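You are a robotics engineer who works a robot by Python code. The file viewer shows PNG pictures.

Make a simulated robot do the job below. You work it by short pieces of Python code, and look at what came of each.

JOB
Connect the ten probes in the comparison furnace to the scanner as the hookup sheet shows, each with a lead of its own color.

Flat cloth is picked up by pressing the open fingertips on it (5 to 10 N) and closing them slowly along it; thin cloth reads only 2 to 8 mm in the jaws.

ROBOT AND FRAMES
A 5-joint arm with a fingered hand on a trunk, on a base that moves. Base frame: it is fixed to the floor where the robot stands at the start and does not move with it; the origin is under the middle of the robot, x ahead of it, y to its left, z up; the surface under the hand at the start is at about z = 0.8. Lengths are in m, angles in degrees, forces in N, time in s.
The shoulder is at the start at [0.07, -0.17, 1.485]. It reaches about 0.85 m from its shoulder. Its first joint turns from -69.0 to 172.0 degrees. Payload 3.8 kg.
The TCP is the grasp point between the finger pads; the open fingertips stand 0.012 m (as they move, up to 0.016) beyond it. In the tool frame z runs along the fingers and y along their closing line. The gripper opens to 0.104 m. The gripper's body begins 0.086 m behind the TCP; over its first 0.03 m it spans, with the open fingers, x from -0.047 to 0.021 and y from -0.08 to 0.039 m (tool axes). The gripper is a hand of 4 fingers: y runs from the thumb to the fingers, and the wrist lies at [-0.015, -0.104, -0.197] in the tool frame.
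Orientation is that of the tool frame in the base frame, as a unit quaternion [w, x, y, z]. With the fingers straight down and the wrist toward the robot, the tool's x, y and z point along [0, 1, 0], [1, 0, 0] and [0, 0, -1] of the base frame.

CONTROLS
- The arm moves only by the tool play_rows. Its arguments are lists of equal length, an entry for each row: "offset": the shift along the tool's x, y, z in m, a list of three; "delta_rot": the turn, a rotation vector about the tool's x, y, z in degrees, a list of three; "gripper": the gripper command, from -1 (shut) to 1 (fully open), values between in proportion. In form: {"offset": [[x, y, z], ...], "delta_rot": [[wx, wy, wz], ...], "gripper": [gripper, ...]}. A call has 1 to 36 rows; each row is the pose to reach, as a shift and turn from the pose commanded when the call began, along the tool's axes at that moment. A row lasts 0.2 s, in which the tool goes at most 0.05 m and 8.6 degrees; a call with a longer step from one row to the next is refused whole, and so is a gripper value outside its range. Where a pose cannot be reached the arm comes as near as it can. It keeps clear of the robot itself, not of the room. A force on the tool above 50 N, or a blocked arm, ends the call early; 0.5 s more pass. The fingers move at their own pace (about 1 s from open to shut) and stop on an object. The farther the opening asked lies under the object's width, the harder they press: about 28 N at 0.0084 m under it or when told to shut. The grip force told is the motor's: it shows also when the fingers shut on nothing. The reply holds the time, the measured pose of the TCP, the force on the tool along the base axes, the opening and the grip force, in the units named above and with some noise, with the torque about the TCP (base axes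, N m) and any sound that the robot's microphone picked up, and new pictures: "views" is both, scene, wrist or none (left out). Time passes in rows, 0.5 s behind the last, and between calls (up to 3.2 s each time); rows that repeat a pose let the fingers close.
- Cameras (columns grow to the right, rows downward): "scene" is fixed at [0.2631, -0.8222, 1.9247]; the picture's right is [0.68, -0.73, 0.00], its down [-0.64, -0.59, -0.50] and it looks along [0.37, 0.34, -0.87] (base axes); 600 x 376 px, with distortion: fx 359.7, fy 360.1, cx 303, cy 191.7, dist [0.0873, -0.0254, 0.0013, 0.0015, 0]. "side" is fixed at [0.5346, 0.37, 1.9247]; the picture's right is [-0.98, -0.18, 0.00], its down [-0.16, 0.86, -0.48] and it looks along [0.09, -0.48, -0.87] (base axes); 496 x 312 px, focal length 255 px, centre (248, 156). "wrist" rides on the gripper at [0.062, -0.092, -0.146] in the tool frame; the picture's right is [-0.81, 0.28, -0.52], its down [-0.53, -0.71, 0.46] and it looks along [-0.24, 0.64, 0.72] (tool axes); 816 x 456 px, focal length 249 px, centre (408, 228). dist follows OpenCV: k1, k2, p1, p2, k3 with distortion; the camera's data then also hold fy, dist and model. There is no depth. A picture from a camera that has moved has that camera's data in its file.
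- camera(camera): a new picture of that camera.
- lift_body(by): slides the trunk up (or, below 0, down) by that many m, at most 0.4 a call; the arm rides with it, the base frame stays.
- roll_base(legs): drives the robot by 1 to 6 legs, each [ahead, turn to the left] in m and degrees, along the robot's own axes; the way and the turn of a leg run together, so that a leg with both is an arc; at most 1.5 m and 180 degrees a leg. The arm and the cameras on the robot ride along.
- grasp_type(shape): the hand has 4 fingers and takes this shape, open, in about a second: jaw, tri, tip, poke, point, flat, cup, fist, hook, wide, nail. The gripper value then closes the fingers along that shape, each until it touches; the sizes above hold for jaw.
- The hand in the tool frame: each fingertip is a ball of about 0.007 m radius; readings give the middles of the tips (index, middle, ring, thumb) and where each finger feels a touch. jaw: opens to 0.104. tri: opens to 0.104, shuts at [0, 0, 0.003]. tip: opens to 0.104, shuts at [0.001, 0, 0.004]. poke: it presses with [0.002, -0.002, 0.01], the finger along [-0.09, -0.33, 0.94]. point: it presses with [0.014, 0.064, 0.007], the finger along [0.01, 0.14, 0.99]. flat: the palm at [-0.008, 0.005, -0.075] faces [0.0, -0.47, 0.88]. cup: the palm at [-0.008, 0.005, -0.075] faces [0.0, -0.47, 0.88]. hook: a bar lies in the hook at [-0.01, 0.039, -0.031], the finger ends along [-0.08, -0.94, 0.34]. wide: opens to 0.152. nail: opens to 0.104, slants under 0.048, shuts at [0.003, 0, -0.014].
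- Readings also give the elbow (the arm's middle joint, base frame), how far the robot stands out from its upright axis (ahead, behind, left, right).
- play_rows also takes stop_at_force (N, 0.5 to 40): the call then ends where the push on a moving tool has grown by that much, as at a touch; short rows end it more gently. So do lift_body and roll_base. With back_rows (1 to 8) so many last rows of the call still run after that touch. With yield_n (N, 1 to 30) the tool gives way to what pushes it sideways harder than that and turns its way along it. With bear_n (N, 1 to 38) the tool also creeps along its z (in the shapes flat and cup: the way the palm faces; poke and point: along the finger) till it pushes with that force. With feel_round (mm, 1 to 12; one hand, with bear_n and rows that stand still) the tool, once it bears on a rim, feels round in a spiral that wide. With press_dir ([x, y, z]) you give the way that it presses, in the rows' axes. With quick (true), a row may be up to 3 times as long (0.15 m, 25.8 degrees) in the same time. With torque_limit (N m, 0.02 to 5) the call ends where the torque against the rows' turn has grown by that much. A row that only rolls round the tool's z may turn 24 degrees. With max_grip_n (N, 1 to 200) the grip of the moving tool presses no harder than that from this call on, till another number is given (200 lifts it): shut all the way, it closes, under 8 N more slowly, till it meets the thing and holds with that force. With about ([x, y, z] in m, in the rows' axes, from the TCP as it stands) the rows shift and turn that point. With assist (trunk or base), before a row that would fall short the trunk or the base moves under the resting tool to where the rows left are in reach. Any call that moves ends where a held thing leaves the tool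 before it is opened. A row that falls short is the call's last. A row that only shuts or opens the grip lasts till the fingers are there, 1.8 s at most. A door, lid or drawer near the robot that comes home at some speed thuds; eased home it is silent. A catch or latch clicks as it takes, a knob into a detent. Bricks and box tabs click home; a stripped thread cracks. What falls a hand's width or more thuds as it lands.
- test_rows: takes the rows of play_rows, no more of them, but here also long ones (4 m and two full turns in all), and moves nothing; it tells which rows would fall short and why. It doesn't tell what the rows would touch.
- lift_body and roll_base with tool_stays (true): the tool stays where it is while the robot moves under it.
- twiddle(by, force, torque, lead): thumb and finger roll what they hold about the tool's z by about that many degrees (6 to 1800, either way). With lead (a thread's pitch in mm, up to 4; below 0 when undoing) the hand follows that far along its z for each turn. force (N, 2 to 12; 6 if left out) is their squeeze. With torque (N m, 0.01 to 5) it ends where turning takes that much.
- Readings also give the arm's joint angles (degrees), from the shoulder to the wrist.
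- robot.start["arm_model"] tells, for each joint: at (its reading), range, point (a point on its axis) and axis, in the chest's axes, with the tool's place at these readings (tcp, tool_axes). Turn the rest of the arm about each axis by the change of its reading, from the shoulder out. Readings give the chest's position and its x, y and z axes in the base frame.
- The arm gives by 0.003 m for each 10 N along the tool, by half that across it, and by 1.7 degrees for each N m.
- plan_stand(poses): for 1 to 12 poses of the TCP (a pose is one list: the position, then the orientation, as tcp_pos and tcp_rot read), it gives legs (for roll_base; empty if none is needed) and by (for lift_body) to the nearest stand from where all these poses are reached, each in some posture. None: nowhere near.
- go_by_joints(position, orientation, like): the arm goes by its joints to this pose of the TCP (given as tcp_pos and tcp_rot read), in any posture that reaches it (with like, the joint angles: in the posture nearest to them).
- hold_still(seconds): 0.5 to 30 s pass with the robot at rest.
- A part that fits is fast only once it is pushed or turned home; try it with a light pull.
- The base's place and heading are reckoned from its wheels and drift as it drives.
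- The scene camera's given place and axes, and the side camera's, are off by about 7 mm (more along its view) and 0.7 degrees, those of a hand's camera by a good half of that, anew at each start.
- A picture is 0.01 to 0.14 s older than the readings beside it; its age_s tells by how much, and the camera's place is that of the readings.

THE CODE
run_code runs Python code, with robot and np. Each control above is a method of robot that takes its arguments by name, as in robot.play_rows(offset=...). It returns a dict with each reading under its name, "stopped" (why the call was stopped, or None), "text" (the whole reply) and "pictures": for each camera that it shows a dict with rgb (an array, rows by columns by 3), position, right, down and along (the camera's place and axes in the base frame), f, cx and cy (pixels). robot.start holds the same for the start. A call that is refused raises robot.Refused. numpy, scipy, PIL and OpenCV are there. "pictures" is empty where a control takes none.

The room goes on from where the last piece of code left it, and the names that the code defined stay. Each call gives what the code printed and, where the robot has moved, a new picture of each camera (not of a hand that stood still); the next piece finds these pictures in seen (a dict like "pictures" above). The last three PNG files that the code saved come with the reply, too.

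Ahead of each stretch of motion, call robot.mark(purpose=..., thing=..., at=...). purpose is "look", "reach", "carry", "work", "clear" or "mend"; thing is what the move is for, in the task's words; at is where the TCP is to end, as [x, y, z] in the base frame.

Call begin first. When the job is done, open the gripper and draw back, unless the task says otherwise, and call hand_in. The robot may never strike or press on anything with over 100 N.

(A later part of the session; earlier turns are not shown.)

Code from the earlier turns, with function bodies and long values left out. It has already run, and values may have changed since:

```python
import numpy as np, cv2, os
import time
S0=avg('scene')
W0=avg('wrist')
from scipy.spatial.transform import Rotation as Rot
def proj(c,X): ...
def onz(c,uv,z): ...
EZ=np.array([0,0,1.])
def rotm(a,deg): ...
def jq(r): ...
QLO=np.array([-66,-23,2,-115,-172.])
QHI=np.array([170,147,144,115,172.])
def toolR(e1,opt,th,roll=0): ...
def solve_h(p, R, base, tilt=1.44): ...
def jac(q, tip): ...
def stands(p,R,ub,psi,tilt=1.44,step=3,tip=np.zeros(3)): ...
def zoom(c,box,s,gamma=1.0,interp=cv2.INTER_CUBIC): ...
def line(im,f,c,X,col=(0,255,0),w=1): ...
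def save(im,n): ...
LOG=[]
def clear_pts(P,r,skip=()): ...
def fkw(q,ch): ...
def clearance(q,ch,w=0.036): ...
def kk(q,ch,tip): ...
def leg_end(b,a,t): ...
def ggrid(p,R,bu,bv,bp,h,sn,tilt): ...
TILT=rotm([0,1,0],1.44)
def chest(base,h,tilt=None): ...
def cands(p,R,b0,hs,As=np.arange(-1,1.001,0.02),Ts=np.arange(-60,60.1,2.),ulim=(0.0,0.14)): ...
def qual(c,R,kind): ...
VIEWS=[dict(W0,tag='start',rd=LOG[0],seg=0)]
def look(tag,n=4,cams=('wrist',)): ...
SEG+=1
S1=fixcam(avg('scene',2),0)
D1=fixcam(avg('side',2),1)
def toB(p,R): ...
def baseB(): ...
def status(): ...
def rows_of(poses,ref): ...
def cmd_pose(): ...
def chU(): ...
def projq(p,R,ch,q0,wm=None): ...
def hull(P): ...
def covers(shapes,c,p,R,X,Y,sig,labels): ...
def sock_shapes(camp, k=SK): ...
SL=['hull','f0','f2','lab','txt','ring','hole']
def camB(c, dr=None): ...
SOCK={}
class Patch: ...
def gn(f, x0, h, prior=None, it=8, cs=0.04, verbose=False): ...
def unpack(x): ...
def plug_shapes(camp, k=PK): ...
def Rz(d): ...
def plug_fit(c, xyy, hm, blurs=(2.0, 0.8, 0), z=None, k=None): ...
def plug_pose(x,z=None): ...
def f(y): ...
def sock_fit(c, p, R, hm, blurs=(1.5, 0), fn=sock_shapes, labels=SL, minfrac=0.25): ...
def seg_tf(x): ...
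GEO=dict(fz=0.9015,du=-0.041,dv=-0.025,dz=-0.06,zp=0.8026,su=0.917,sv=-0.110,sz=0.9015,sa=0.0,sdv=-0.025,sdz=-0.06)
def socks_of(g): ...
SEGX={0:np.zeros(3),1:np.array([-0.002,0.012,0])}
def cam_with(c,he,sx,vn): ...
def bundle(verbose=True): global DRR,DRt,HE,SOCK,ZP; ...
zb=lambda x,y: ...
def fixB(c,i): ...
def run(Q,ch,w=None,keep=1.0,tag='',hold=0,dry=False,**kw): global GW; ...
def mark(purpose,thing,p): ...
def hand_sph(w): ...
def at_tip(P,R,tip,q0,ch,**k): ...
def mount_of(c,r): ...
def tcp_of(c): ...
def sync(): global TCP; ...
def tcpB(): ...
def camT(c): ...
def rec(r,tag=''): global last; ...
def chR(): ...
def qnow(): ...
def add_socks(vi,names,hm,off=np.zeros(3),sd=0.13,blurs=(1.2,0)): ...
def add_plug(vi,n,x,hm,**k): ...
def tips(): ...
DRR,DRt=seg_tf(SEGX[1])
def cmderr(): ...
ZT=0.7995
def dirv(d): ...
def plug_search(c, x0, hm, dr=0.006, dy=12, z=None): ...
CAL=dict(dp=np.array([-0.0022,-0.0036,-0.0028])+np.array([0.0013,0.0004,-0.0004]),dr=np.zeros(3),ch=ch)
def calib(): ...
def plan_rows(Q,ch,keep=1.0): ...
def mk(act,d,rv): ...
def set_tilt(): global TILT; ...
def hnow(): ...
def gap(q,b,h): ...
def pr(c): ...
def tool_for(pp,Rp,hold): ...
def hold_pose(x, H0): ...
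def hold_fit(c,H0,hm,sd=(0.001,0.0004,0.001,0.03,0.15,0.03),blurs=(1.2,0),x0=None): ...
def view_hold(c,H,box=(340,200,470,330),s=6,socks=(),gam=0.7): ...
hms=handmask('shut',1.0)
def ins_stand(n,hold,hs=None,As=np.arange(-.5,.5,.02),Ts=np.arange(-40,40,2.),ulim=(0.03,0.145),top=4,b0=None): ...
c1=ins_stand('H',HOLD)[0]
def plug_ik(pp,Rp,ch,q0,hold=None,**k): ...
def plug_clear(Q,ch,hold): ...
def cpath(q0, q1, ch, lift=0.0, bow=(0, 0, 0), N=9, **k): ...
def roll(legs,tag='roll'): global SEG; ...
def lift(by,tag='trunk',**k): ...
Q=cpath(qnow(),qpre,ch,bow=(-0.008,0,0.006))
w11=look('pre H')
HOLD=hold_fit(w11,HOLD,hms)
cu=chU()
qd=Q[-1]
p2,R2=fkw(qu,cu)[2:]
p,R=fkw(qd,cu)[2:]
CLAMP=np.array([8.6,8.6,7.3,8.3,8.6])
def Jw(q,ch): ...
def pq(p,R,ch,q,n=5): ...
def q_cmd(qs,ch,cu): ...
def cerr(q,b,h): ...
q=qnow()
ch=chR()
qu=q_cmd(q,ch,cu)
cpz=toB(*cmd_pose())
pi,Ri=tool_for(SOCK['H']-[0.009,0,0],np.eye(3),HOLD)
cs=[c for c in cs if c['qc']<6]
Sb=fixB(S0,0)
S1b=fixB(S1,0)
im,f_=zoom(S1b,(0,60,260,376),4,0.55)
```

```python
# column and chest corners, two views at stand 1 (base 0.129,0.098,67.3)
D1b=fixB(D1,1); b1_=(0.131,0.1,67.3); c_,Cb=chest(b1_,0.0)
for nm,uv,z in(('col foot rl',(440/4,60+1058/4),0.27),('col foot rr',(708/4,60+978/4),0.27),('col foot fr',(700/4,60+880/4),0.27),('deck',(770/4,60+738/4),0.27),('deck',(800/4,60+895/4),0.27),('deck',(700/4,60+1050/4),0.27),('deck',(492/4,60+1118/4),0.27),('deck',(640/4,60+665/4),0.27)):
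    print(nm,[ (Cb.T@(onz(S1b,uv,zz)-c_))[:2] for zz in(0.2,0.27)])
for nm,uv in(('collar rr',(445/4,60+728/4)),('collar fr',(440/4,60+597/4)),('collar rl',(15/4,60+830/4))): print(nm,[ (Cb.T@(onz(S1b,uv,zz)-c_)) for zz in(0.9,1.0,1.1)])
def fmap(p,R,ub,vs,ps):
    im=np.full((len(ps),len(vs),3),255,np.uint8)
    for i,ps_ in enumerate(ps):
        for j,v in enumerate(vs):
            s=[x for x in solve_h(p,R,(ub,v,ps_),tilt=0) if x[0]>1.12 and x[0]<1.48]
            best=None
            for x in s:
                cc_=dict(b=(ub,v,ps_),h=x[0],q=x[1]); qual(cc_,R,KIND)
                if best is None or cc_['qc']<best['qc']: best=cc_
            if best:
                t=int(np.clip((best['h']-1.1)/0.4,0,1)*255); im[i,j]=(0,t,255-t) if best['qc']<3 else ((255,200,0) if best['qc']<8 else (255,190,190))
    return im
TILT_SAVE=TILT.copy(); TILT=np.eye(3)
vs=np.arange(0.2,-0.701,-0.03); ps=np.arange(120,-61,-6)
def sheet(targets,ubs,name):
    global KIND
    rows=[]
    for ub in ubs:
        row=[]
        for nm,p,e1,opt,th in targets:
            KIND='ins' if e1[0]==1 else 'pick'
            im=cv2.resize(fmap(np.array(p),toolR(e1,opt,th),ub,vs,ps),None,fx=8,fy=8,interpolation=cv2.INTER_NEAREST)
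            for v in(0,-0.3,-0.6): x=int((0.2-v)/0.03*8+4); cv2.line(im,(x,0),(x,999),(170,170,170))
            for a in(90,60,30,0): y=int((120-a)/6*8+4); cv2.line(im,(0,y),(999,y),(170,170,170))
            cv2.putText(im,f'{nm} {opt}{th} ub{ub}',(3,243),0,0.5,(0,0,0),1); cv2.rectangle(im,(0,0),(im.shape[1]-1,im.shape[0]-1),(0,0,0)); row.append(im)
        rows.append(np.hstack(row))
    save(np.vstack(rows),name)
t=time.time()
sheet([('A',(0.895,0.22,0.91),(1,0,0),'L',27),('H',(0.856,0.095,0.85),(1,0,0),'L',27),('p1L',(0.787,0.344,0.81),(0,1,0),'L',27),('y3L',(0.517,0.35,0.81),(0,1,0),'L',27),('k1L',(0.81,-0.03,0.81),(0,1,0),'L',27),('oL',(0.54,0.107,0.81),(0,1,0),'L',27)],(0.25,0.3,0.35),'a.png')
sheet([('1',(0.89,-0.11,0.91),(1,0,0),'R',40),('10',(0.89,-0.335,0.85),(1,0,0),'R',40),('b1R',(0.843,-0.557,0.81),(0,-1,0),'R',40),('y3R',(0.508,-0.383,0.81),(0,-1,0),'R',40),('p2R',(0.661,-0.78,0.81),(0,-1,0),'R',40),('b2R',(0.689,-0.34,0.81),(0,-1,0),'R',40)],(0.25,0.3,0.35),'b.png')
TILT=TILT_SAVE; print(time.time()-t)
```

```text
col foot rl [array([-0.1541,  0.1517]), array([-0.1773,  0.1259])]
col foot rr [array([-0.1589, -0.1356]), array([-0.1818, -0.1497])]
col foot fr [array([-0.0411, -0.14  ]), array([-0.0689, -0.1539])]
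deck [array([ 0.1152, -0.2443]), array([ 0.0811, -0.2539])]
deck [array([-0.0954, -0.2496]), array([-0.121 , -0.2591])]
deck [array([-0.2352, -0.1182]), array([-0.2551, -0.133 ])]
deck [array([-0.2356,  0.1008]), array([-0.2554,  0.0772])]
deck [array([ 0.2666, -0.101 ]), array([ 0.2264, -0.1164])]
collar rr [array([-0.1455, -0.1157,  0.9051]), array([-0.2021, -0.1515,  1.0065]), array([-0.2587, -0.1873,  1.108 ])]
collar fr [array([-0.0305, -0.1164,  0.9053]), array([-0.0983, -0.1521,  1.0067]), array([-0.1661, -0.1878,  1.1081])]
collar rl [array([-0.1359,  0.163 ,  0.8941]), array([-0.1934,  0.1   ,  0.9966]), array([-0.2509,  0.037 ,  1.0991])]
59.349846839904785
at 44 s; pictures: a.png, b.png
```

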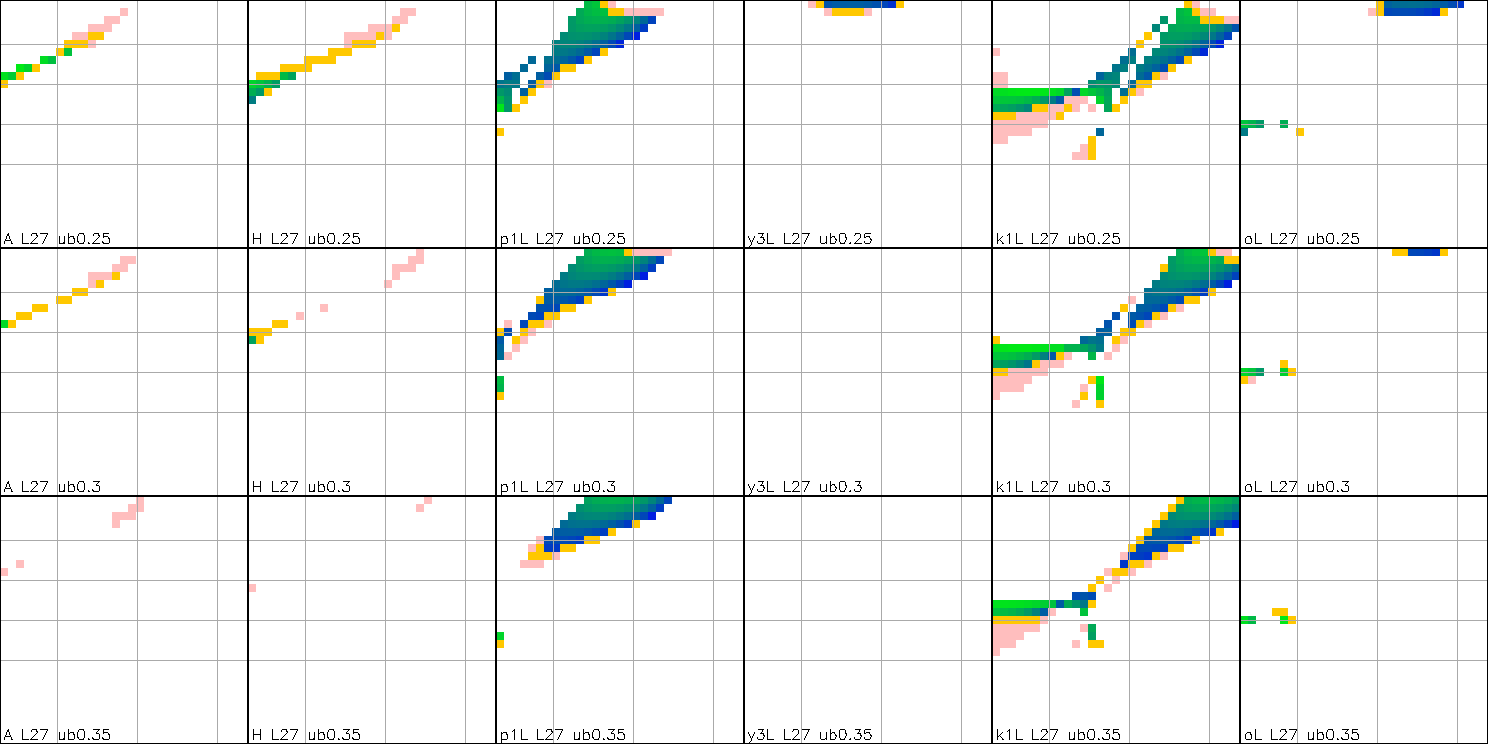

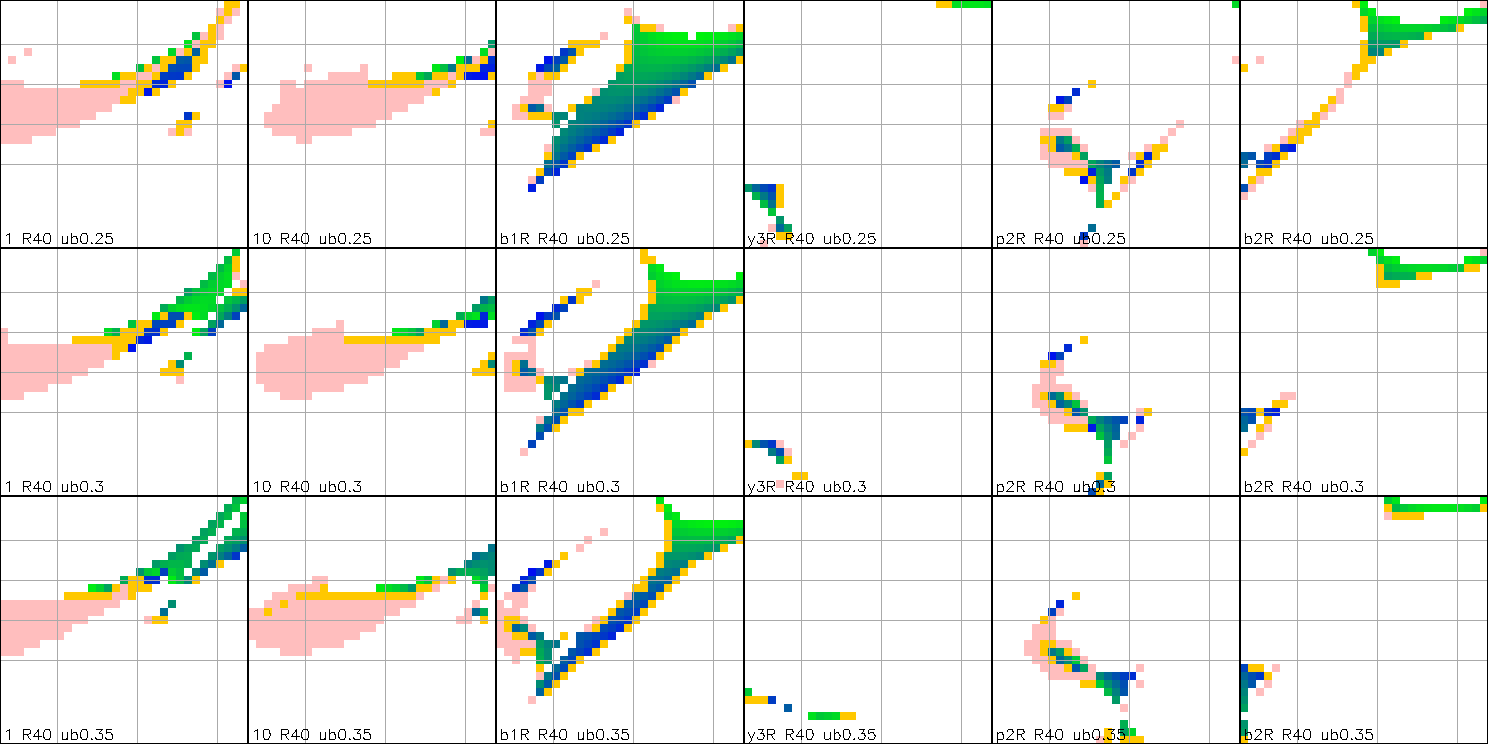

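```python
def cerr1(q,b,h):
    ch=chest(b,h); cu=(np.array([b[0],b[1],h-0.002]),rotm(EZ,b[2])); p,R=fkw(q,ch)[2:]
    nb=q-pq(p,R,cu,q,3); qu=q-np.clip(nb,-CLAMP,CLAMP)
    if (qu<QLO+2).any() or (qu>QHI-2).any(): return 0.1,nb
    return np.linalg.norm(fkw(qu,cu)[2]-p),nb
def qual(c,R,kind):
    ch=chest(c['b'],c['h']); q=c['q']
    k,ax,smin=kk(q,ch,R.T@np.array([0.03,0,0]) if kind=='ins' else np.zeros(3)); c['k']=k;c['ax']=ax;c['smin']=smin
    mg=np.minimum(q-QLO,QHI-q); mg[2]=min(mg[2],q[2]-15)
    cost=(np.maximum(12-mg,0)**2).sum()*0.05+max(0.09-smin,0)**2*1500
    if kind=='ins': wt=0.35*ax[0]**2+ax[1]**2+ax[2]**2; cost+=wt*(3*k[0]**2+0.5*k[1]**2+0.5*k[2]**2)
    else: cost+=0.3*k[0]**2+0.3*k[1]**2+1.0*k[2]**2
    E=fkw(q,ch)[0]; cost+=max((1.0 if E[0]>0.36 else 0.8)-E[2],0)**2*400
    c['qc']=cost; return cost
def scan(nm,p,R,kind,ubs=(0.07,0.13),psis=range(40,111,10),top=4):
    out=[]
    for ub in ubs:
        for psi in psis:
            for s in stands(np.array(p),R,ub,psi,tilt=0,step=4) if False else []: pass
            A=np.arange(-1.2,0.7,0.02)
            for h in np.arange(1.08,1.49,0.04):
                for sn in(1,-1):
                    g,q,nn=ggrid(np.array(p),R,A*0+ub,A,A*0+psi,h,sn,TILT); good=(q>QLO).all(-1)&(q<QHI).all(-1)
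                    for i in np.where(good[:-1]&good[1:]&(g[:-1]*g[1:]<0)&(np.abs(np.diff(q,axis=0)).max(-1)<30))[0]:
                        t=g[i]/(g[i]-g[i+1]); c=dict(a=0,t=0,h=h,b=np.array([ub,A[i]+0.02*t,psi]),q=q[i]+t*(q[i+1]-q[i]))
                        if qual(c,R,kind)<7: c['gap'],c['nb']=cerr1(c['q'],c['b'],h); c['tot']=c['qc']+(max(c['gap']-0.01,0)/0.006)**2; out.append(c)
    print('==',nm); seen_=set()
    for c in sorted(out,key=lambda c:c['tot']):
        if c['b'][2] not in seen_ and len(seen_)<top: seen_.add(c['b'][2]); print(f"  h {c['h']:.2f} b",c['b'].round(2),'q',c['q'].round(),'k',c['k'].round(1),f"err {c['gap']*1000:.0f} qc {c['qc']:.1f}")
t=time.time()
for th in (15,27): scan(f'H {th}',(0.856,0.095,0.85),toolR((1,0,0),'L',th),'ins',top=3); scan(f'C {th}',(0.896,0.12,0.91),toolR((1,0,0),'L',th),'ins',top=3)
for th in (35,48): scan(f'8 {th}',(0.885,-0.235,0.85),toolR((1,0,0),'R',th),'ins',top=3)
scan('3 40',(0.885,-0.21,0.91),toolR((1,0,0),'R',40),'ins',top=3)
for nm,p in(('p1L',(0.787,0.344,0.81)),('y3L',(0.517,0.35,0.81)),('k2L',(0.725,0.03,0.81)),('oL',(0.54,0.107,0.81))): scan(nm,p,toolR((0,1,0),'L',24),'pick',psis=range(30,121,10),top=3)
for nm,p in(('b1R',(0.843,-0.557,0.81)),('y3R',(0.508,-0.383,0.81)),('p2R',(0.661,-0.78,0.81))): scan(nm,p,toolR((0,-1,0),'R',40),'pick',psis=range(30,121,10),top=3)
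print(time.time()-t)
```

```text
== H 15
  h 1.24 b [ 0.07 -0.12 80.  ] q [  37.   51.   41. -105.  135.] k [-1.4 -1.4  0.3] err 22 qc 3.5
  h 1.24 b [ 0.13 -0.25 90.  ] q [  40.   50.   36. -108.  142.] k [-1.3 -1.7  0.4] err 24 qc 4.2
  h 1.24 b [ 0.07 -0.03 70.  ] q [  31.   47.   55. -109.  132.] k [-1.1 -1.3  0.3] err 25 qc 3.6
== C 15
  h 1.32 b [ 0.13 -0.11 80.  ] q [  35.   48.   43. -106.  138.] k [-1.2 -1.5  0.4] err 24 qc 2.8
  h 1.28 b [ 0.07  0.03 70.  ] q [  35.   52.   47. -104.  127.] k [-1.5 -1.3  0.2] err 24 qc 3.5
  h 1.24 b [ 0.07  0.13 60.  ] q [  33.   52.   60. -109.  120.] k [-1.3 -1.2  0.1] err 26 qc 4.7
== H 27
  h 1.28 b [ 0.13 -0.23 90.  ] q [  27.   48.   46. -104.  155.] k [-0.8 -1.6  0.5] err 22 qc 1.7
  h 1.24 b [ 0.07 -0.12 80.  ] q [  25.   51.   55. -106.  147.] k [-0.9 -1.5  0.4] err 23 qc 2.0
  h 1.24 b [ 0.07 -0.02 70.  ] q [  20.   49.   68. -108.  144.] k [-0.7 -1.4  0.4] err 30 qc 2.4
== C 27
  h 1.24 b [ 0.07 -0.08 80.  ] q [  31.   56.   52. -106.  140.] k [-1.2 -1.5  0.2] err 21 qc 3.5
  h 1.28 b [ 0.13 -0.2  90.  ] q [  31.   54.   45. -106.  149.] k [-1.1 -1.7  0.3] err 22 qc 3.1
  h 1.24 b [ 0.07  0.02 70.  ] q [  26.   54.   64. -109.  137.] k [-1.  -1.4  0.2] err 25 qc 3.5
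== 8 35
  h 1.08 b [ 0.13 -0.38 50.  ] q [-40. 128.  96.  -5.  76.] k [-1.2 -1.6  1.6] err 15 qc 3.4
  h 1.24 b [ 0.13 -0.08 90.  ] q [ 156.  125.   50. -104. -156.] k [ 0.9 -1.6 -0.5] err 20 qc 2.0
  h 1.12 b [ 0.13 -0.47 60.  ] q [-46. 125.  92. -11.  79.] k [-0.9 -1.1  1.6] err 20 qc 2.2
== 8 48
  h 1.08 b [ 0.13 -0.49 60.  ] q [-44. 130.  99. -26.  76.] k [ 0.5  0.4 -1.1] err 20 qc 0.8
  h 1.24 b [ 0.13 -0.44 70.  ] q [-28.  75.  94. -27.  24.] k [ 0.9  2.  -0.8] err 16 qc 2.8
  h 1.24 b [ 0.13 -0.54 80.  ] q [-29.  77.  89. -30.  31.] k [ 0.7  1.8 -0.6] err 20 qc 1.8
== 3 40
  h 1.12 b [ 0.13 -0.37 50.  ] q [-39. 131.  99. -11.  75.] k [-0.9 -1.2  1.4] err 14 qc 2.2
  h 1.16 b [ 0.13 -0.47 60.  ] q [-46. 130.  94. -17.  81.] k [ 0.6  0.7 -1.3] err 21 qc 1.2
  h 1.20 b [  0.07  -0.17 100.  ] q [ 156.  117.   59. -104. -146.] k [ 1.2 -1.6 -0.1] err 19 qc 3.3
== p1L
  h 1.28 b [ 0.13  0.2  70.  ] q [-46.  76. 103. -43. 142.] k [-0.5 -1.5  0.7] err 15 qc 1.7
  h 1.28 b [ 0.13  0.29 60.  ] q [-44.  74. 103. -37. 131.] k [-0.8 -1.7  1. ] err 14 qc 2.0
  h 1.12 b [ 0.07  0.64 80.  ] q [146. 122.  50. -98. -52.] k [ 0.8 -2.  -0.1] err 17 qc 1.7
== y3L
  h 1.32 b [ 0.07  0.51 30.  ] q [-44.  48. 116. -30.  84.] k [ 1.   0.9 -0.6] err 6 qc 1.0
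  h 1.20 b [ 0.07 -0.01 90.  ] q [-23.  50. 131. -96. 123.] k [ 1.2 -0.3  0.8] err 26 qc 1.5
  h 1.24 b [  0.07  -0.15 100.  ] q [ -9.  46. 108. -89. 120.] k [ 1.  -0.4  0.7] err 28 qc 1.0
== k2L
  h 1.28 b [ 0.13 -0.05 60.  ] q [-37.  61. 114. -50. 117.] k [0.6 0.8 0.1] err 14 qc 0.4
  h 1.28 b [ 0.13  0.05 50.  ] q [-41.  66. 112. -40. 116.] k [ 0.8  1.4 -0.5] err 9 qc 1.1
  h 1.28 b [ 0.13 -0.14 70.  ] q [-37.  61. 113. -56. 125.] k [0.6 0.6 0.4] err 17 qc 0.7
== oL
  h 1.32 b [ 0.13  0.22 30.  ] q [-43.  35. 122. -37.  71.] k [ 0.8  0.5 -0.2] err 8 qc 0.3
  h 1.24 b [ 0.07  0.13 40.  ] q [-38.  46. 134. -57.  89.] k [0.8 0.7 0.2] err 13 qc 0.8
  h 1.28 b [  0.13  -0.3  110.  ] q [-47.  60. 122. -87. 160.] k [0.8 0.4 1. ] err 20 qc 1.3
== b1R
  h 1.12 b [ 0.07 -0.84 90.  ] q [  24.   62.   56. -101.   39.] k [-1.  -1.8  0.3] err 16 qc 1.8
  h 1.16 b [ 0.07 -0.74 80.  ] q [  16.   57.   68. -101.   41.] k [-0.7 -1.6  0.4] err 18 qc 1.4
  h 1.12 b [  0.13  -0.94 100.  ] q [  25.   63.   52. -105.   44.] k [-0.9 -2.   0.2] err 19 qc 2.0
== y3R
  h 1.36 b [  0.13  -0.88 120.  ] q [  16.   37.   46. -108.   81.] k [ 0.3 -1.3  0.8] err 21 qc 2.4
  h 1.36 b [  0.07  -0.38 100.  ] q [ -56.   32.  111. -103.  106.] k [1.  0.3 0.7] err 27 qc 1.0
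  h 1.08 b [ 0.13  0.43 40.  ] q [ 145.  116.   44.  -71. -119.] k [-0.5 -2.3 -0.2] err 26 qc 2.4
== p2R
  h 1.24 b [ 0.13 -0.41 30.  ] q [-42.  72. 117. -81.  64.] k [ 0.2 -0.8  1.3] err 13 qc 2.0
  h 1.24 b [ 0.13 -0.5  40.  ] q [-45.  68. 123. -93.  71.] k [ 0.4 -1.   1.3] err 15 qc 2.2
  h 1.28 b [ 0.13 -0.51 50.  ] q [-58.  69. 118. -88.  89.] k [ 0.7 -0.6  1.4] err 14 qc 3.3
9.176361799240112
at 44 s; pictures: none, as the robot has not moved
```

```python
def calib(show=True):
    ch=chR(); cu=chU(); cp_=toB(*cmd_pose()); qu=q_cmd(qnow(),ch,cu); p,R=fkw(qu,cu)[2:]
    CAL.update(dp=cp_[0]-p,dr=Rot.from_matrix(cp_[1]@R.T).as_rotvec(),ch=ch,cmd=cp_,at=len(LOG))
    if show: print('calib dp',(CAL['dp']*1000).round(1),'dr',np.degrees(CAL['dr']).round(2),'err',round(np.linalg.norm(cp_[0]-tcpB()[0])*1000,1),'bias',(qnow()-qu).round(1))
    return ch
def plan_rows(Q,ch,keep=1.0):
    global ERRS
    cu=chU(); cp_=CAL['cmd'] if CAL.get('at')==len(LOG) else toB(*cmd_pose()); poses=[]; ERRS=[]; n=len(Q)
    for i,x in enumerate(Q):
        qu=q_cmd(x,ch,cu); p,R=fkw(qu,cu)[2:]; a=1+(keep-1)*(i+1)/n
        p,R=p+a*CAL['dp'],Rot.from_rotvec(a*CAL['dr']).as_matrix()@R
        p2,R2=fkw(pq(p,R,cu,qu,3),cu)[2:]; d=np.linalg.norm(p-p2); a=min(1,0.0018/max(d,1e-6))
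        poses.append((p2+(p-p2)*a,Rot.from_rotvec(a*Rot.from_matrix(R@R2.T).as_rotvec()).as_matrix()@R2)); ERRS.append(round(np.linalg.norm(poses[-1][0]-fkw(x,ch)[2])*1000))
    return rows_of(poses,cp_)+(poses,)
def base_ok(b):
    if not(0.04<=b[0]<=0.15): return False
    return b[1]+0.28*np.cos(np.radians(b[2]))>-0.64 and b[1]-0.22*np.sin(np.radians(b[2]))+0.145*np.cos(np.radians(b[2]))>-0.67   # left wheels stay on the mat
def rank(cs,R,kind,top=4,quiet=False):
    h0=hnow(); out=[]
    for c in cs:
        if not base_ok(c['b']) or qual(c,R,kind)>8: continue
        c['gap'],c['nb']=cerr1(c['q'],c['b'],c['h'])
        c['tot']=c['qc']+(max(c['gap']-0.016,0)/0.005)**2+abs(c['a'])*2+abs(c['t'])/25+(0.8+3*abs(c['h']-h0) if abs(c['h']-h0)>0.002 else 0); out.append(c)
    seen_={}
    for c in sorted(out,key=lambda c:c['tot']):
        if len(seen_)<top and round(c['h'],2) not in seen_:
            seen_[round(c['h'],2)]=c
            if not quiet: pr(c)
    return list(seen_.values())
def hs_all():
    h0=hnow(); return [h0]+[h for h in np.arange(1.12,1.475,0.04) if abs(h-h0)>0.015]
def sockR(n): return np.eye(3) if n.isalpha() else Rz(GEO['sa'])
def ins_stand(n,hold,As=np.arange(-.8,.8,.02),Ts=np.arange(-50,50,2.),top=4):
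    pi,Ri=tool_for(SOCK[n]-[0.009,0,0],sockR(n),hold)
    return rank(cands(pi,Ri,baseB(),hs_all(),As=As,Ts=Ts,ulim=(0.04,0.15)),Ri,'ins',top)
def sweep(q,b0,h0,leg=None,dh=0,n=7):
    out=[]
    for s in np.linspace(0,1,n):
        b=b0 if leg is None else leg_end(b0,leg[0]*s,leg[1]*s); out.append((q,chest(b,h0+dh*s)))
    return out
def check_states(S,w=0.025,hold=None,other=None):
    hc=[];ac=[];zs=[];ds=[]
    for q,ch in S:
        E,W,p,R=fkw(q,ch); H=hand_sph(w); P=p+H[:,:3]@R.T; r=H[:,3]
        if hold is not None: P=np.vstack([P,p+(np.array([[0.0145,0,0],[0,0.01,0],[0,-0.01,0],[-0.045,0,0]])@hold[1].T+hold[0])@R.T]); r=np.r_[r,0.008,0.008,0.008,0.005]
        hc.append(clear_pts(P,r,skip=('table',))); zs.append((P[:,2]-r).min()-ZT); ac.append(clearance(q,ch,w)[1][0])
        if other is not None: ds.append(np.linalg.norm(p-other))
    m=min(hc,key=lambda c:c[0]); return f"gear {m[0]:.3f} {m[1]} bench {min(zs):.3f} arm {min(ac):.2f}"+(f" span {max(ds):.3f}" if ds else '')
c1=ins_stand('H',HOLD)
```

```text
a -0.200 t 15.0 h 1.240 b [ 0.068 -0.131 82.35 ] q [  26.   52.   50. -105.  146.] k [-1.  -1.5  0.4] ax [0.9 0.1 0.4] s 0.18 gap 21 qc 2.3 tot 5.5
a -0.180 t 14.0 h 1.280 b [ 0.072 -0.112 81.304] q [  24.   49.   48. -100.  149.] k [-1.  -1.4  0.6] ax [0.9 0.2 0.4] s 0.17 gap 24 qc 1.9 tot 6.7
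a -0.231 t 18.0 h 1.200 b [ 0.066 -0.162 85.304] q [  30.   55.   50. -108.  144.] k [-1.1 -1.6  0.3] ax [0.9 0.  0.5] s 0.18 gap 19 qc 4.0 tot 6.9
a -0.180 t 15.9 h 1.320 b [ 0.075 -0.112 83.211] q [ 23.  48.  40. -93. 151.] k [-1.1 -1.4  0.8] ax [0.9 0.2 0.4] s 0.16 gap 27 qc 2.5 tot 9.1
at 44 s; pictures: none, as the robot has not moved
```

```python
import itertools
def options(c,qf,w=0.025,hold=None,other=None,**k):
    b0,h0,q0=baseB(),hnow(),qnow(); dh=c['h']-h0; leg=(c['a'],c['t'])
    acts=['arm']+(['roll'] if abs(leg[0])+abs(leg[1])>1e-6 else [])+(['lift'] if abs(dh)>0.002 else [])
    for order in itertools.permutations(acts):
        b,h,q=b0,h0,q0; txt=[]
        for a in order:
            if a=='arm': ch=chest(b,h); S=[(x,ch) for x in cpath(q,qf,ch,N=5,**k)]; q=qf
            if a=='roll': S=sweep(q,b,h,leg=leg); b=leg_end(b,*leg)
            if a=='lift': S=sweep(q,b,h,dh=dh,n=4); h+=dh
            txt.append(f"{a}: {check_states(S,w,hold,other)} ->{fkw(*S[-1])[2].round(2)}")
        print(' | '.join(txt))
c=c1[0]; chn=chest(c['b'],c['h']); qpre,e,rv=plug_ik(SOCK['H']+[-0.05,0,0.012],np.eye(3),chn,c['q']); print(qpre,rv,cerr1(qpre,c['b'],c['h']))
options(c,qpre,hold=HOLD,other=np.array([0.843,-0.557,0.806]))
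```

```text
[  14.3442   51.3562   69.6983 -114.5     154.325 ] [-2.6593 -6.5609  2.1608] (np.float64(0.021370664866844382), array([-3.3301,  0.0066, 11.4123, -8.9119,  3.1275]))
arm: gear 0.001 fl bench 0.030 arm 0.19 span 0.668 ->[0.9  0.09 0.98] | roll: gear 0.033 furnace bench 0.165 arm 0.23 span 0.675 ->[0.82 0.1  0.98] | lift: gear 0.026 fl bench 0.045 arm 0.15 span 0.675 ->[0.81 0.1  0.86]
arm: gear 0.001 fl bench 0.030 arm 0.19 span 0.668 ->[0.9  0.09 0.98] | lift: gear -0.011 fu bench 0.045 arm 0.15 span 0.668 ->[0.9  0.09 0.86] | roll: gear -0.011 fl bench 0.045 arm 0.15 span 0.656 ->[0.81 0.1  0.86]
roll: gear 0.016 fl bench 0.022 arm 0.18 span 0.623 ->[0.75 0.06 0.84] | arm: gear 0.072 fl bench 0.030 arm 0.19 span 0.675 ->[0.82 0.1  0.98] | lift: gear 0.026 fl bench 0.045 arm 0.15 span 0.675 ->[0.81 0.1  0.86]
roll: gear 0.016 fl bench 0.022 arm 0.18 span 0.623 ->[0.75 0.06 0.84] | lift: gear 0.093 fl bench -0.098 arm 0.06 span 0.628 ->[0.74 0.06 0.72] | arm: gear 0.026 fl bench -0.090 arm 0.07 span 0.656 ->[0.81 0.1  0.86]
lift: gear 0.016 fl bench -0.098 arm 0.06 span 0.631 ->[0.82 0.07 0.72] | arm: gear -0.019 fl bench -0.090 arm 0.07 span 0.649 ->[0.9  0.09 0.86] | roll: gear -0.011 fl bench 0.045 arm 0.15 span 0.656 ->[0.81 0.1  0.86]
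lift: gear 0.016 fl bench -0.098 arm 0.06 span 0.631 ->[0.82 0.07 0.72] | roll: gear 0.037 fl bench -0.098 arm 0.06 span 0.631 ->[0.74 0.06 0.72] | arm: gear 0.026 fl bench -0.090 arm 0.07 span 0.656 ->[0.81 0.1  0.86]
at 44 s; pictures: none, as the robot has not moved
```

```python
def stroke(n,c,hold,ds=(-0.035,-0.0145,-0.007,0)):
    ch=chest(c['b'],c['h']); q=c['q']; out=[]
    for d in ds:
        q,e,rv=plug_ik(SOCK[n]+[d,0,0],sockR(n),ch,q,hold); out.append(f"{d*1000:.0f}: rot {rv.round(1)} q4 {q[3]:.0f} err {cerr1(q,c['b'],c['h'])[0]*1000:.0f}")
    print('   ',' | '.join(out))
pi,Ri=tool_for(SOCK['H']-[0.009,0,0],np.eye(3),HOLD)
cs=rank(cands(pi,Ri,baseB(),[1.24,1.26,1.28],As=np.arange(-.3,-.1,.01),Ts=np.arange(8,26,1.),ulim=(0.04,0.15)),Ri,'ins',3)
for c in cs: stroke('H',c,HOLD)
```

```text
a -0.200 t 15.0 h 1.240 b [ 0.068 -0.131 82.304] q [  26.   52.   51. -105.  146.] k [-1.  -1.5  0.4] ax [0.9 0.1 0.4] s 0.18 gap 21 qc 2.3 tot 5.5
a -0.186 t 14.0 h 1.260 b [ 0.07  -0.118 81.304] q [  25.   50.   50. -103.  147.] k [-1.  -1.5  0.5] ax [0.9 0.2 0.4] s 0.17 gap 23 qc 1.9 tot 5.8
a -0.180 t 14.0 h 1.280 b [ 0.072 -0.112 81.304] q [  24.   49.   48. -100.  149.] k [-1.  -1.4  0.6] ax [0.9 0.2 0.4] s 0.17 gap 24 qc 1.9 tot 6.7
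    -35: rot [-2.1 -0.5 -0.8] q4 -111 err 20 | -14: rot [-0.5 -0.1 -0.2] q4 -106 err 21 | -7: rot [0.2 0.  0.1] q4 -105 err 21 | 0: rot [0.8 0.1 0.4] q4 -103 err 22
    -35: rot [-2.  -0.6 -0.7] q4 -109 err 22 | -14: rot [-0.5 -0.1 -0.2] q4 -104 err 23 | -7: rot [0.2 0.  0.1] q4 -103 err 23 | 0: rot [0.8 0.1 0.4] q4 -101 err 23
    -35: rot [-2.  -0.6 -0.7] q4 -107 err 24 | -14: rot [-0.5 -0.1 -0.2] q4 -102 err 24 | -7: rot [0.2 0.  0.1] q4 -100 err 24 | 0: rot [0.8 0.1 0.4] q4 -98 err 25
at 44 s; pictures: none, as the robot has not moved
```

```python
c=cs[0]; mark('carry','blue lead, left plug',SOCK['H']-[0.015,0,-0.006])
roll([[c['a'],c['t']]])
ch=calib(); dh=c['h']-hnow(); chn=(ch[0]+ch[1][:,2]*dh,ch[1])
qpre,e,rv=plug_ik(SOCK['H']+[-0.04,0,0.004],np.eye(3),chn,c['q']); print(qpre,rv,plug_ik(SOCK['H']+[-0.009,0,0],np.eye(3),chn,qpre)[2])
Q=cpath(qnow(),qpre,ch,N=5); print(check_states([(q,ch) for q in Q],hold=HOLD))
r=run(Q,ch,tag='rise'); print(ERRS)
w12=look('over H')
```

```text
tcpB [0.7419 0.055  0.8369] q [   0.    41.8   70.8 -102.4  158.3] F [-0.2829 -0.1413  0.8   ] w 0.0238 ff 12.6 base [ 0.061 -0.129 82.704] tilt [ 2.25 -0.23] stop None
calib dp [  2.5 -18.5  -6. ] dr [-1.54  0.02 -1.09] err 26.0 bias [-5.4  0.3  7.3 -8.3  3.9]
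[  23.1826   51.0349   56.9091 -111.145   148.6525] [-1.8628 -0.4162 -0.7524] [0.918  0.0926 0.4549]
gear 0.070 fl bench 0.033 arm 0.19
[rise] 7 rows; miss mm [ 4.1 -2.5  6. ] deg [-0.36 -0.71  0.27]
tcpB [0.8337 0.0941 0.9794] q [  22.9   51.7   57.7 -111.5  148.3] F [0.5376 0.4806 0.1   ] w 0.0249 ff 12.5 base [ 0.061 -0.129 82.704] tilt [ 2.24 -0.3 ] stop None
['touch: [[0.0008, 0.0136, 0.0024], -, -, [0.002, -0.0116, 0.0021]]', 'stops so far: 2']
[25, 23, 20, 19, 19, 19, 20]
at 49 s; pictures: scene, wrist, side
```

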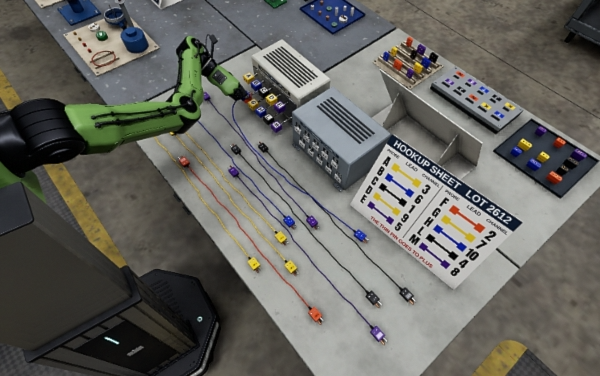

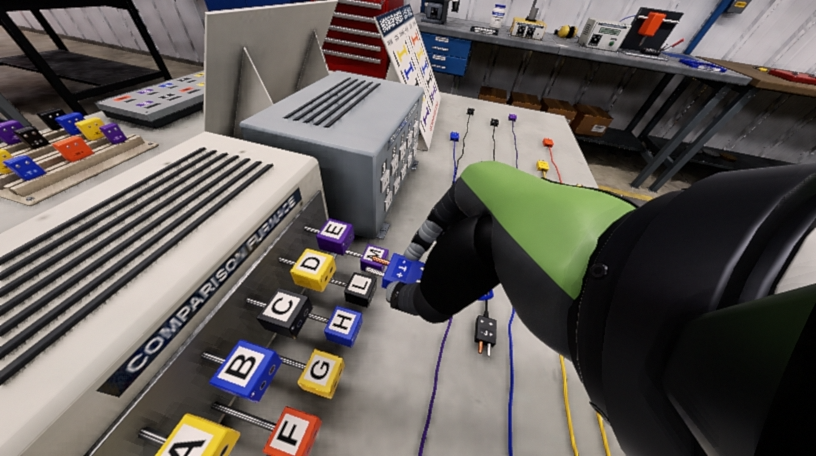

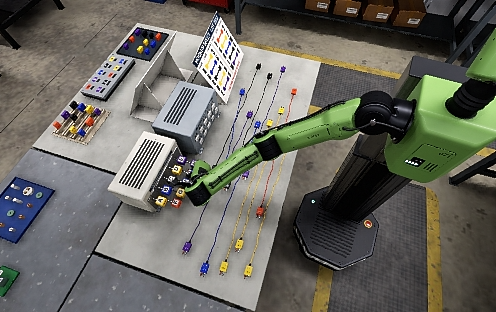

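```python
def plugmask(c,hm,H):
    ct=camT(c); m=np.zeros((456,816),np.uint8)
    for lab,P in plug_shapes(H[1].T@(ct['position']-H[0])): cv2.fillPoly(m,[np.round(hull(proj(ct,H[0]+P@H[1].T))-0.5).astype(np.int32)],1)
    return hm*(cv2.dilate(m,np.ones((5,5),np.uint8))==0)
def coarse(vi,names,hm,rng=0.016,step=0.002):
    # shift of the whole socket array in the bench plane, by a coarse search
    c=camB(VIEWS[vi]); best=[]
    Ps=[(n,Patch(c,sock_shapes if n.isalpha() else chan_shapes,SL if n.isalpha() else CL,SOCK[n],sockR(n),hm,margin=int(rng/np.linalg.norm(SOCK[n]-c['position'])*250)+2,blur=1.2,drop=())) for n in names]
    Ps=[(n,P) for n,P in Ps if P.ok and P.frac>0.5]
    def cost(d):
        s=0
        for n,P in Ps:
            p=SOCK[n]+d; R=sockR(n); m=P.m[::3,::3]>0; G=covers(P.fn(R.T@(c['position']-p)),c,p,R,P.X[::3,::3][m],P.Y[::3,::3][m],1.5,P.labels); I=P.I[::3,::3][m]
            co=np.linalg.solve(G.T@G+0.01*np.eye(G.shape[1]),G.T@I); s+=((I-G@co)**2).sum()/((I-I.mean(0))**2).sum()
        return s
    g=np.arange(-rng,rng+1e-6,2*step); d=min([np.array([a,b,0]) for a in g for b in g],key=cost)
    g=np.arange(-step,step+1e-6,step/2); d=min([d+np.array([a,b,0]) for a in g for b in g],key=cost); print('coarse shift',d*1000,[n for n,P in Ps]); return d
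def relocate():
    global DRR,DRt
    DRR,DRt=seg_tf(SEGX[SEG]); CAL['at']=-1
t=time.time()
vi=len(VIEWS)-2; add_socks(vi,'CDEGHLM',plugmask(w11,hms,HOLD))
vi=len(VIEWS)-1; hm=plugmask(w12,hms,HOLD); d=coarse(vi,'DHG',hm,rng=0.012); add_socks(vi,'BCDEFGHL',hm,off=d); bundle(); relocate(); print(time.time()-t)
ch=calib(); status(); H_=hold_fit(w12,HOLD,hms); save(view_hold(w12,H_,(250,210,440,410),4,socks='BCDEGHL'),'a.png')
```

```text
{'C': ((2.8, 0.7), 0.045, np.float64(0.89)), 'D': ((0.9, 0.5), 0.041, np.float64(0.91)), 'E': ((0.7, 0.2), 0.068, np.float64(0.92)), 'G': ((2.1, -0.9), 0.059, np.float64(0.83)), 'H': ((1.7, -0.6), 0.04, np.float64(0.85)), 'L': ((1.1, -0.6), 0.047, np.float64(0.87)), 'M': ((0.7, -0.7), 0.084, np.float64(0.89))}
coarse shift [-1.  1.  0.] ['D', 'H', 'G']
{'B': ((0.8, 1.5), 0.044, np.float64(0.82)), 'C': ((0.7, 0.9), 0.044, np.float64(0.84)), 'D': ((0.2, 0.8), 0.043, np.float64(0.85)), 'E': ((0.6, 0.4), 0.058, np.float64(0.86)), 'F': ((1.1, 0.9), 0.036, np.float64(0.77)), 'G': ((0.4, 0.8), 0.044, np.float64(0.8)), 'H': ((0.7, 0.4), 0.035, np.float64(0.82)), 'L': ((0.7, 0.2), 0.039, np.float64(0.81))}
cost 43.8 HE [ 2.6033 -0.8405 -4.9051 -3.8804 -7.9474  3.3816] sd [0.79 0.69 0.73 1.37 2.46 2.72]
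{'fz': (0.9044, 0.0007), 'du': (-0.0401, 0.0001), 'dv': (-0.0249, 0.0001), 'dz': (-0.06, 0.0001), 'zp': (0.8056, 0.0005), 'su': (0.917, 0.02), 'sv': (-0.11, 0.02), 'sz': (0.9015, 0.01), 'sa': (-0.0, 1.0), 'sdv': (-0.025, 0.001), 'sdz': (-0.06, 0.002)}
2 stand1 low seg [0.0038 0.0123 0.6571] rms 0.09 max 0.17 p1L [-0.2  0.1  0.6 -0.1 -0.5 -1.3]
3 hover b1L seg [0.0038 0.0123 0.6571] rms 0.13 max 0.37 E [ 0.3 -0.2 -0.2 -0.1 -1.2  0.5]
5 wide b1L seg [0.0038 0.0123 0.6571] rms 0.11 max 0.18 b1L [-0.5 -0.   0.3  0.5  0.1  0.6]
6 down b1L seg [0.0038 0.0123 0.6571] rms 0.08 max 0.15 F [ 0.1  0.2 -0.1  0.5 -0.2 -0.5]
11 pre H seg [0.006  0.0122 0.6753] rms 0.15 max 0.36 D [ 0.   0.   0.1  0.5 -0.6  0. ]
12 over H seg [0.0068 0.0105 0.6856] rms 0.16 max 0.46 G [ 0.  -0.  -0.1  0.6  0.6  0. ]
28.493595600128174
calib dp [ -0.3 -14.3 -11.4] dr [-1.06  0.66 -1.24] err 17.6 bias [-4.  -0.8  7.3 -8.3  3.8]
tcpB [0.8359 0.0936 0.9794] q [  22.9   51.7   57.7 -111.5  148.3] F [0.5369 0.4814 0.1   ] w 0.0249 ff 12.5 base [ 0.063 -0.131 82.786] tilt [ 2.24 -0.3 ] stop None
slide mm [-0.11  0.17 -1.1 ] turn [0.1 2.8 0.7] sd [0.15 0.26 0.43] [0.7 0.9 0.6] rms 0.096 pin tips moved (plug axes) mm [-0.53 -0.4   2.35]
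at 49 s; pictures: scene, wrist, side, a.png
```

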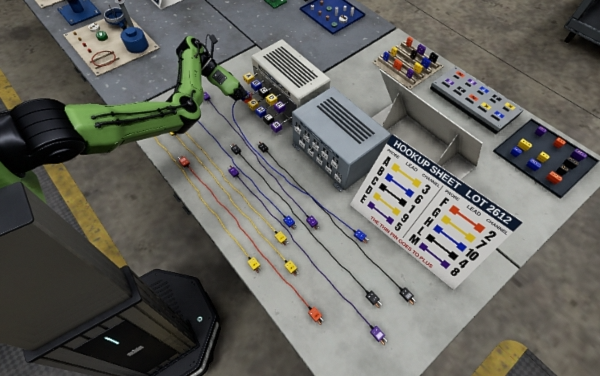

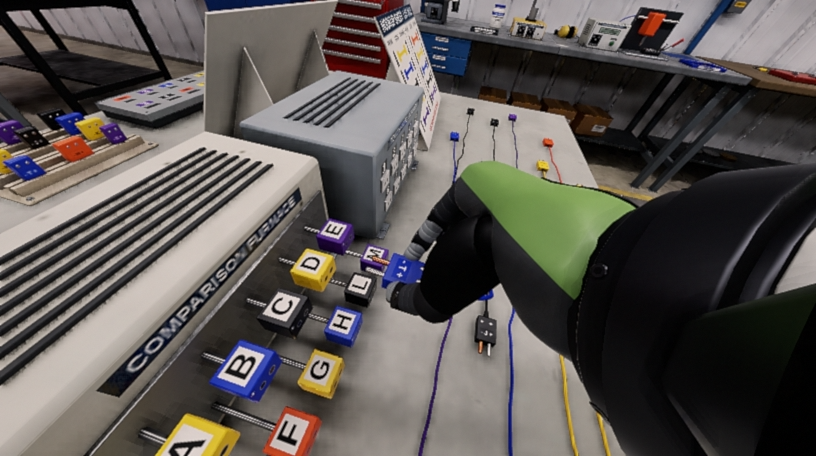

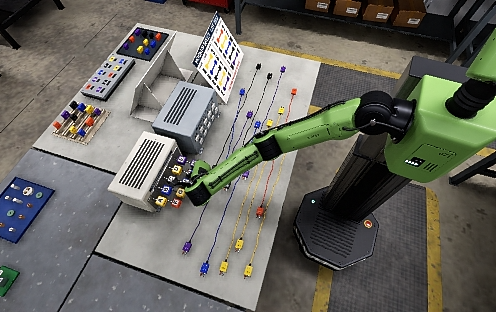

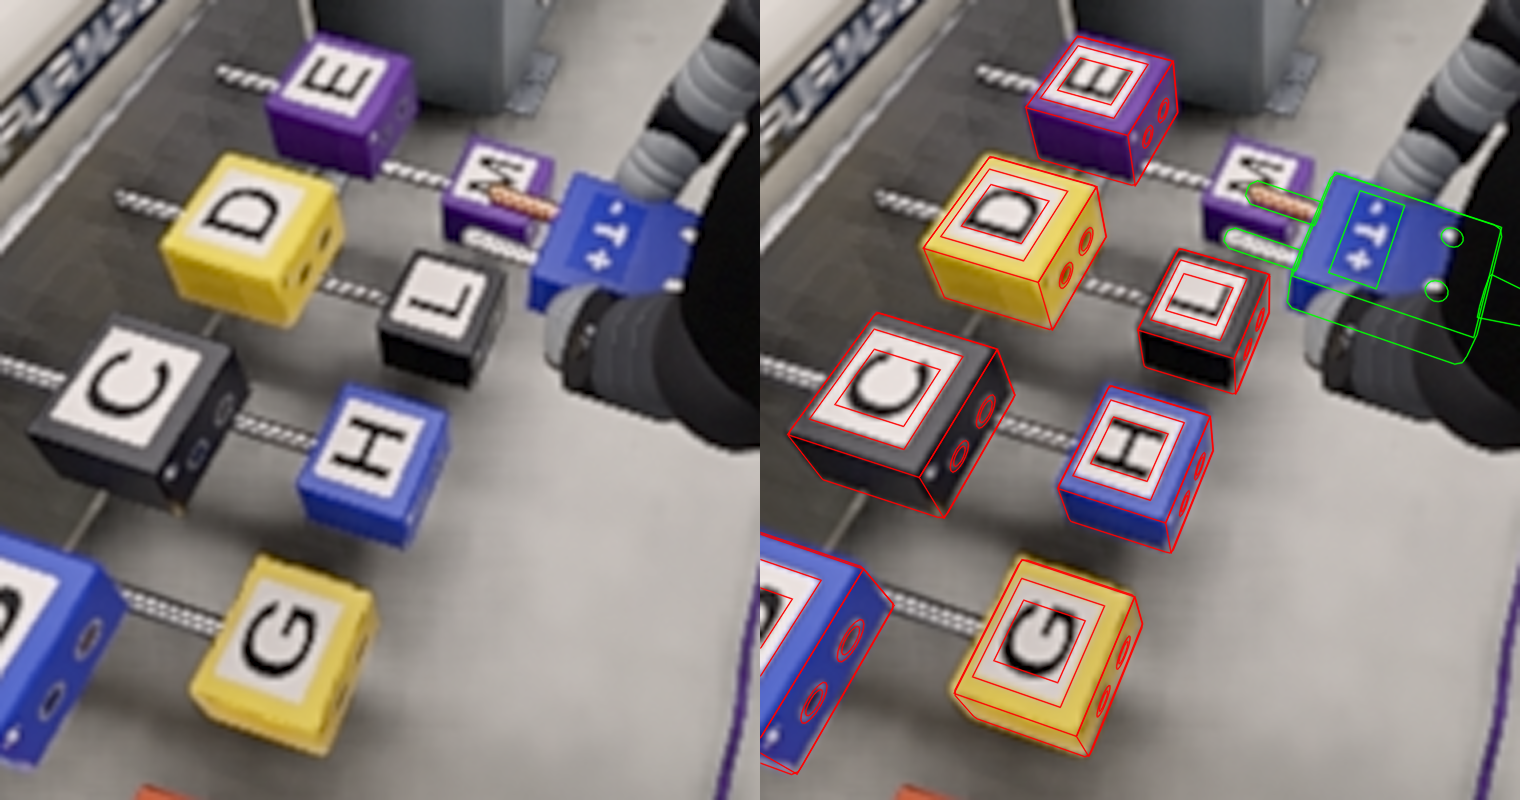

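```python
CLAMP0=CLAMP.copy(); CLAMP=np.array([30.]*5)
ch=calib()
def plugB(hold=None):
    hold=hold or HOLD; p,R=tcpB(); return p+R@hold[0],R@hold[1]
def rel(n,hold=None):
    p,R=plugB(hold); Rs=sockR(n); tp=Rs.T@(p+R@[0.0145,0,0]-SOCK[n])*1000; rv=Rot.from_matrix(Rs.T@R).as_rotvec(degrees=True)
    print(f'pin tips from {n}: mm',tp.round(2),'roll,pitch,yaw',rv.round(1)); return tp,rv
rel('H')
for dh in(-0.11,-0.12,-0.128):
    chn=(ch[0]+ch[1][:,2]*dh,ch[1]); print(dh,plug_ik(SOCK['H']+[-0.009,0,0],np.eye(3),chn,qnow()))
```

```text
calib dp [-5.3 16.3  8.6] dr [ 1.34 -0.93  1.6 ] err 17.6 bias [ -3.9  -1.   13.5 -10.6   3.8]
pin tips from H: mm [-13.89  -3.54 130.23] roll,pitch,yaw [-2.2 -1.1 -0.4]
-0.11 (array([  26.9828,   51.3778,   47.6251, -102.0243,  146.4446]), array([-0., -0.,  0.]), array([0.994 , 0.1238, 0.4763]))
-0.12 (array([  27.1027,   51.9545,   48.9303, -103.7092,  145.9443]), array([-0., -0.,  0.]), array([0.6346, 0.0725, 0.3081]))
-0.128 (array([  27.231 ,   52.4207,   49.9296, -105.0098,  145.5213]), array([-0., -0.,  0.]), array([0.3746, 0.0394, 0.184 ]))
at 49 s; pictures: scene, wrist, side
```

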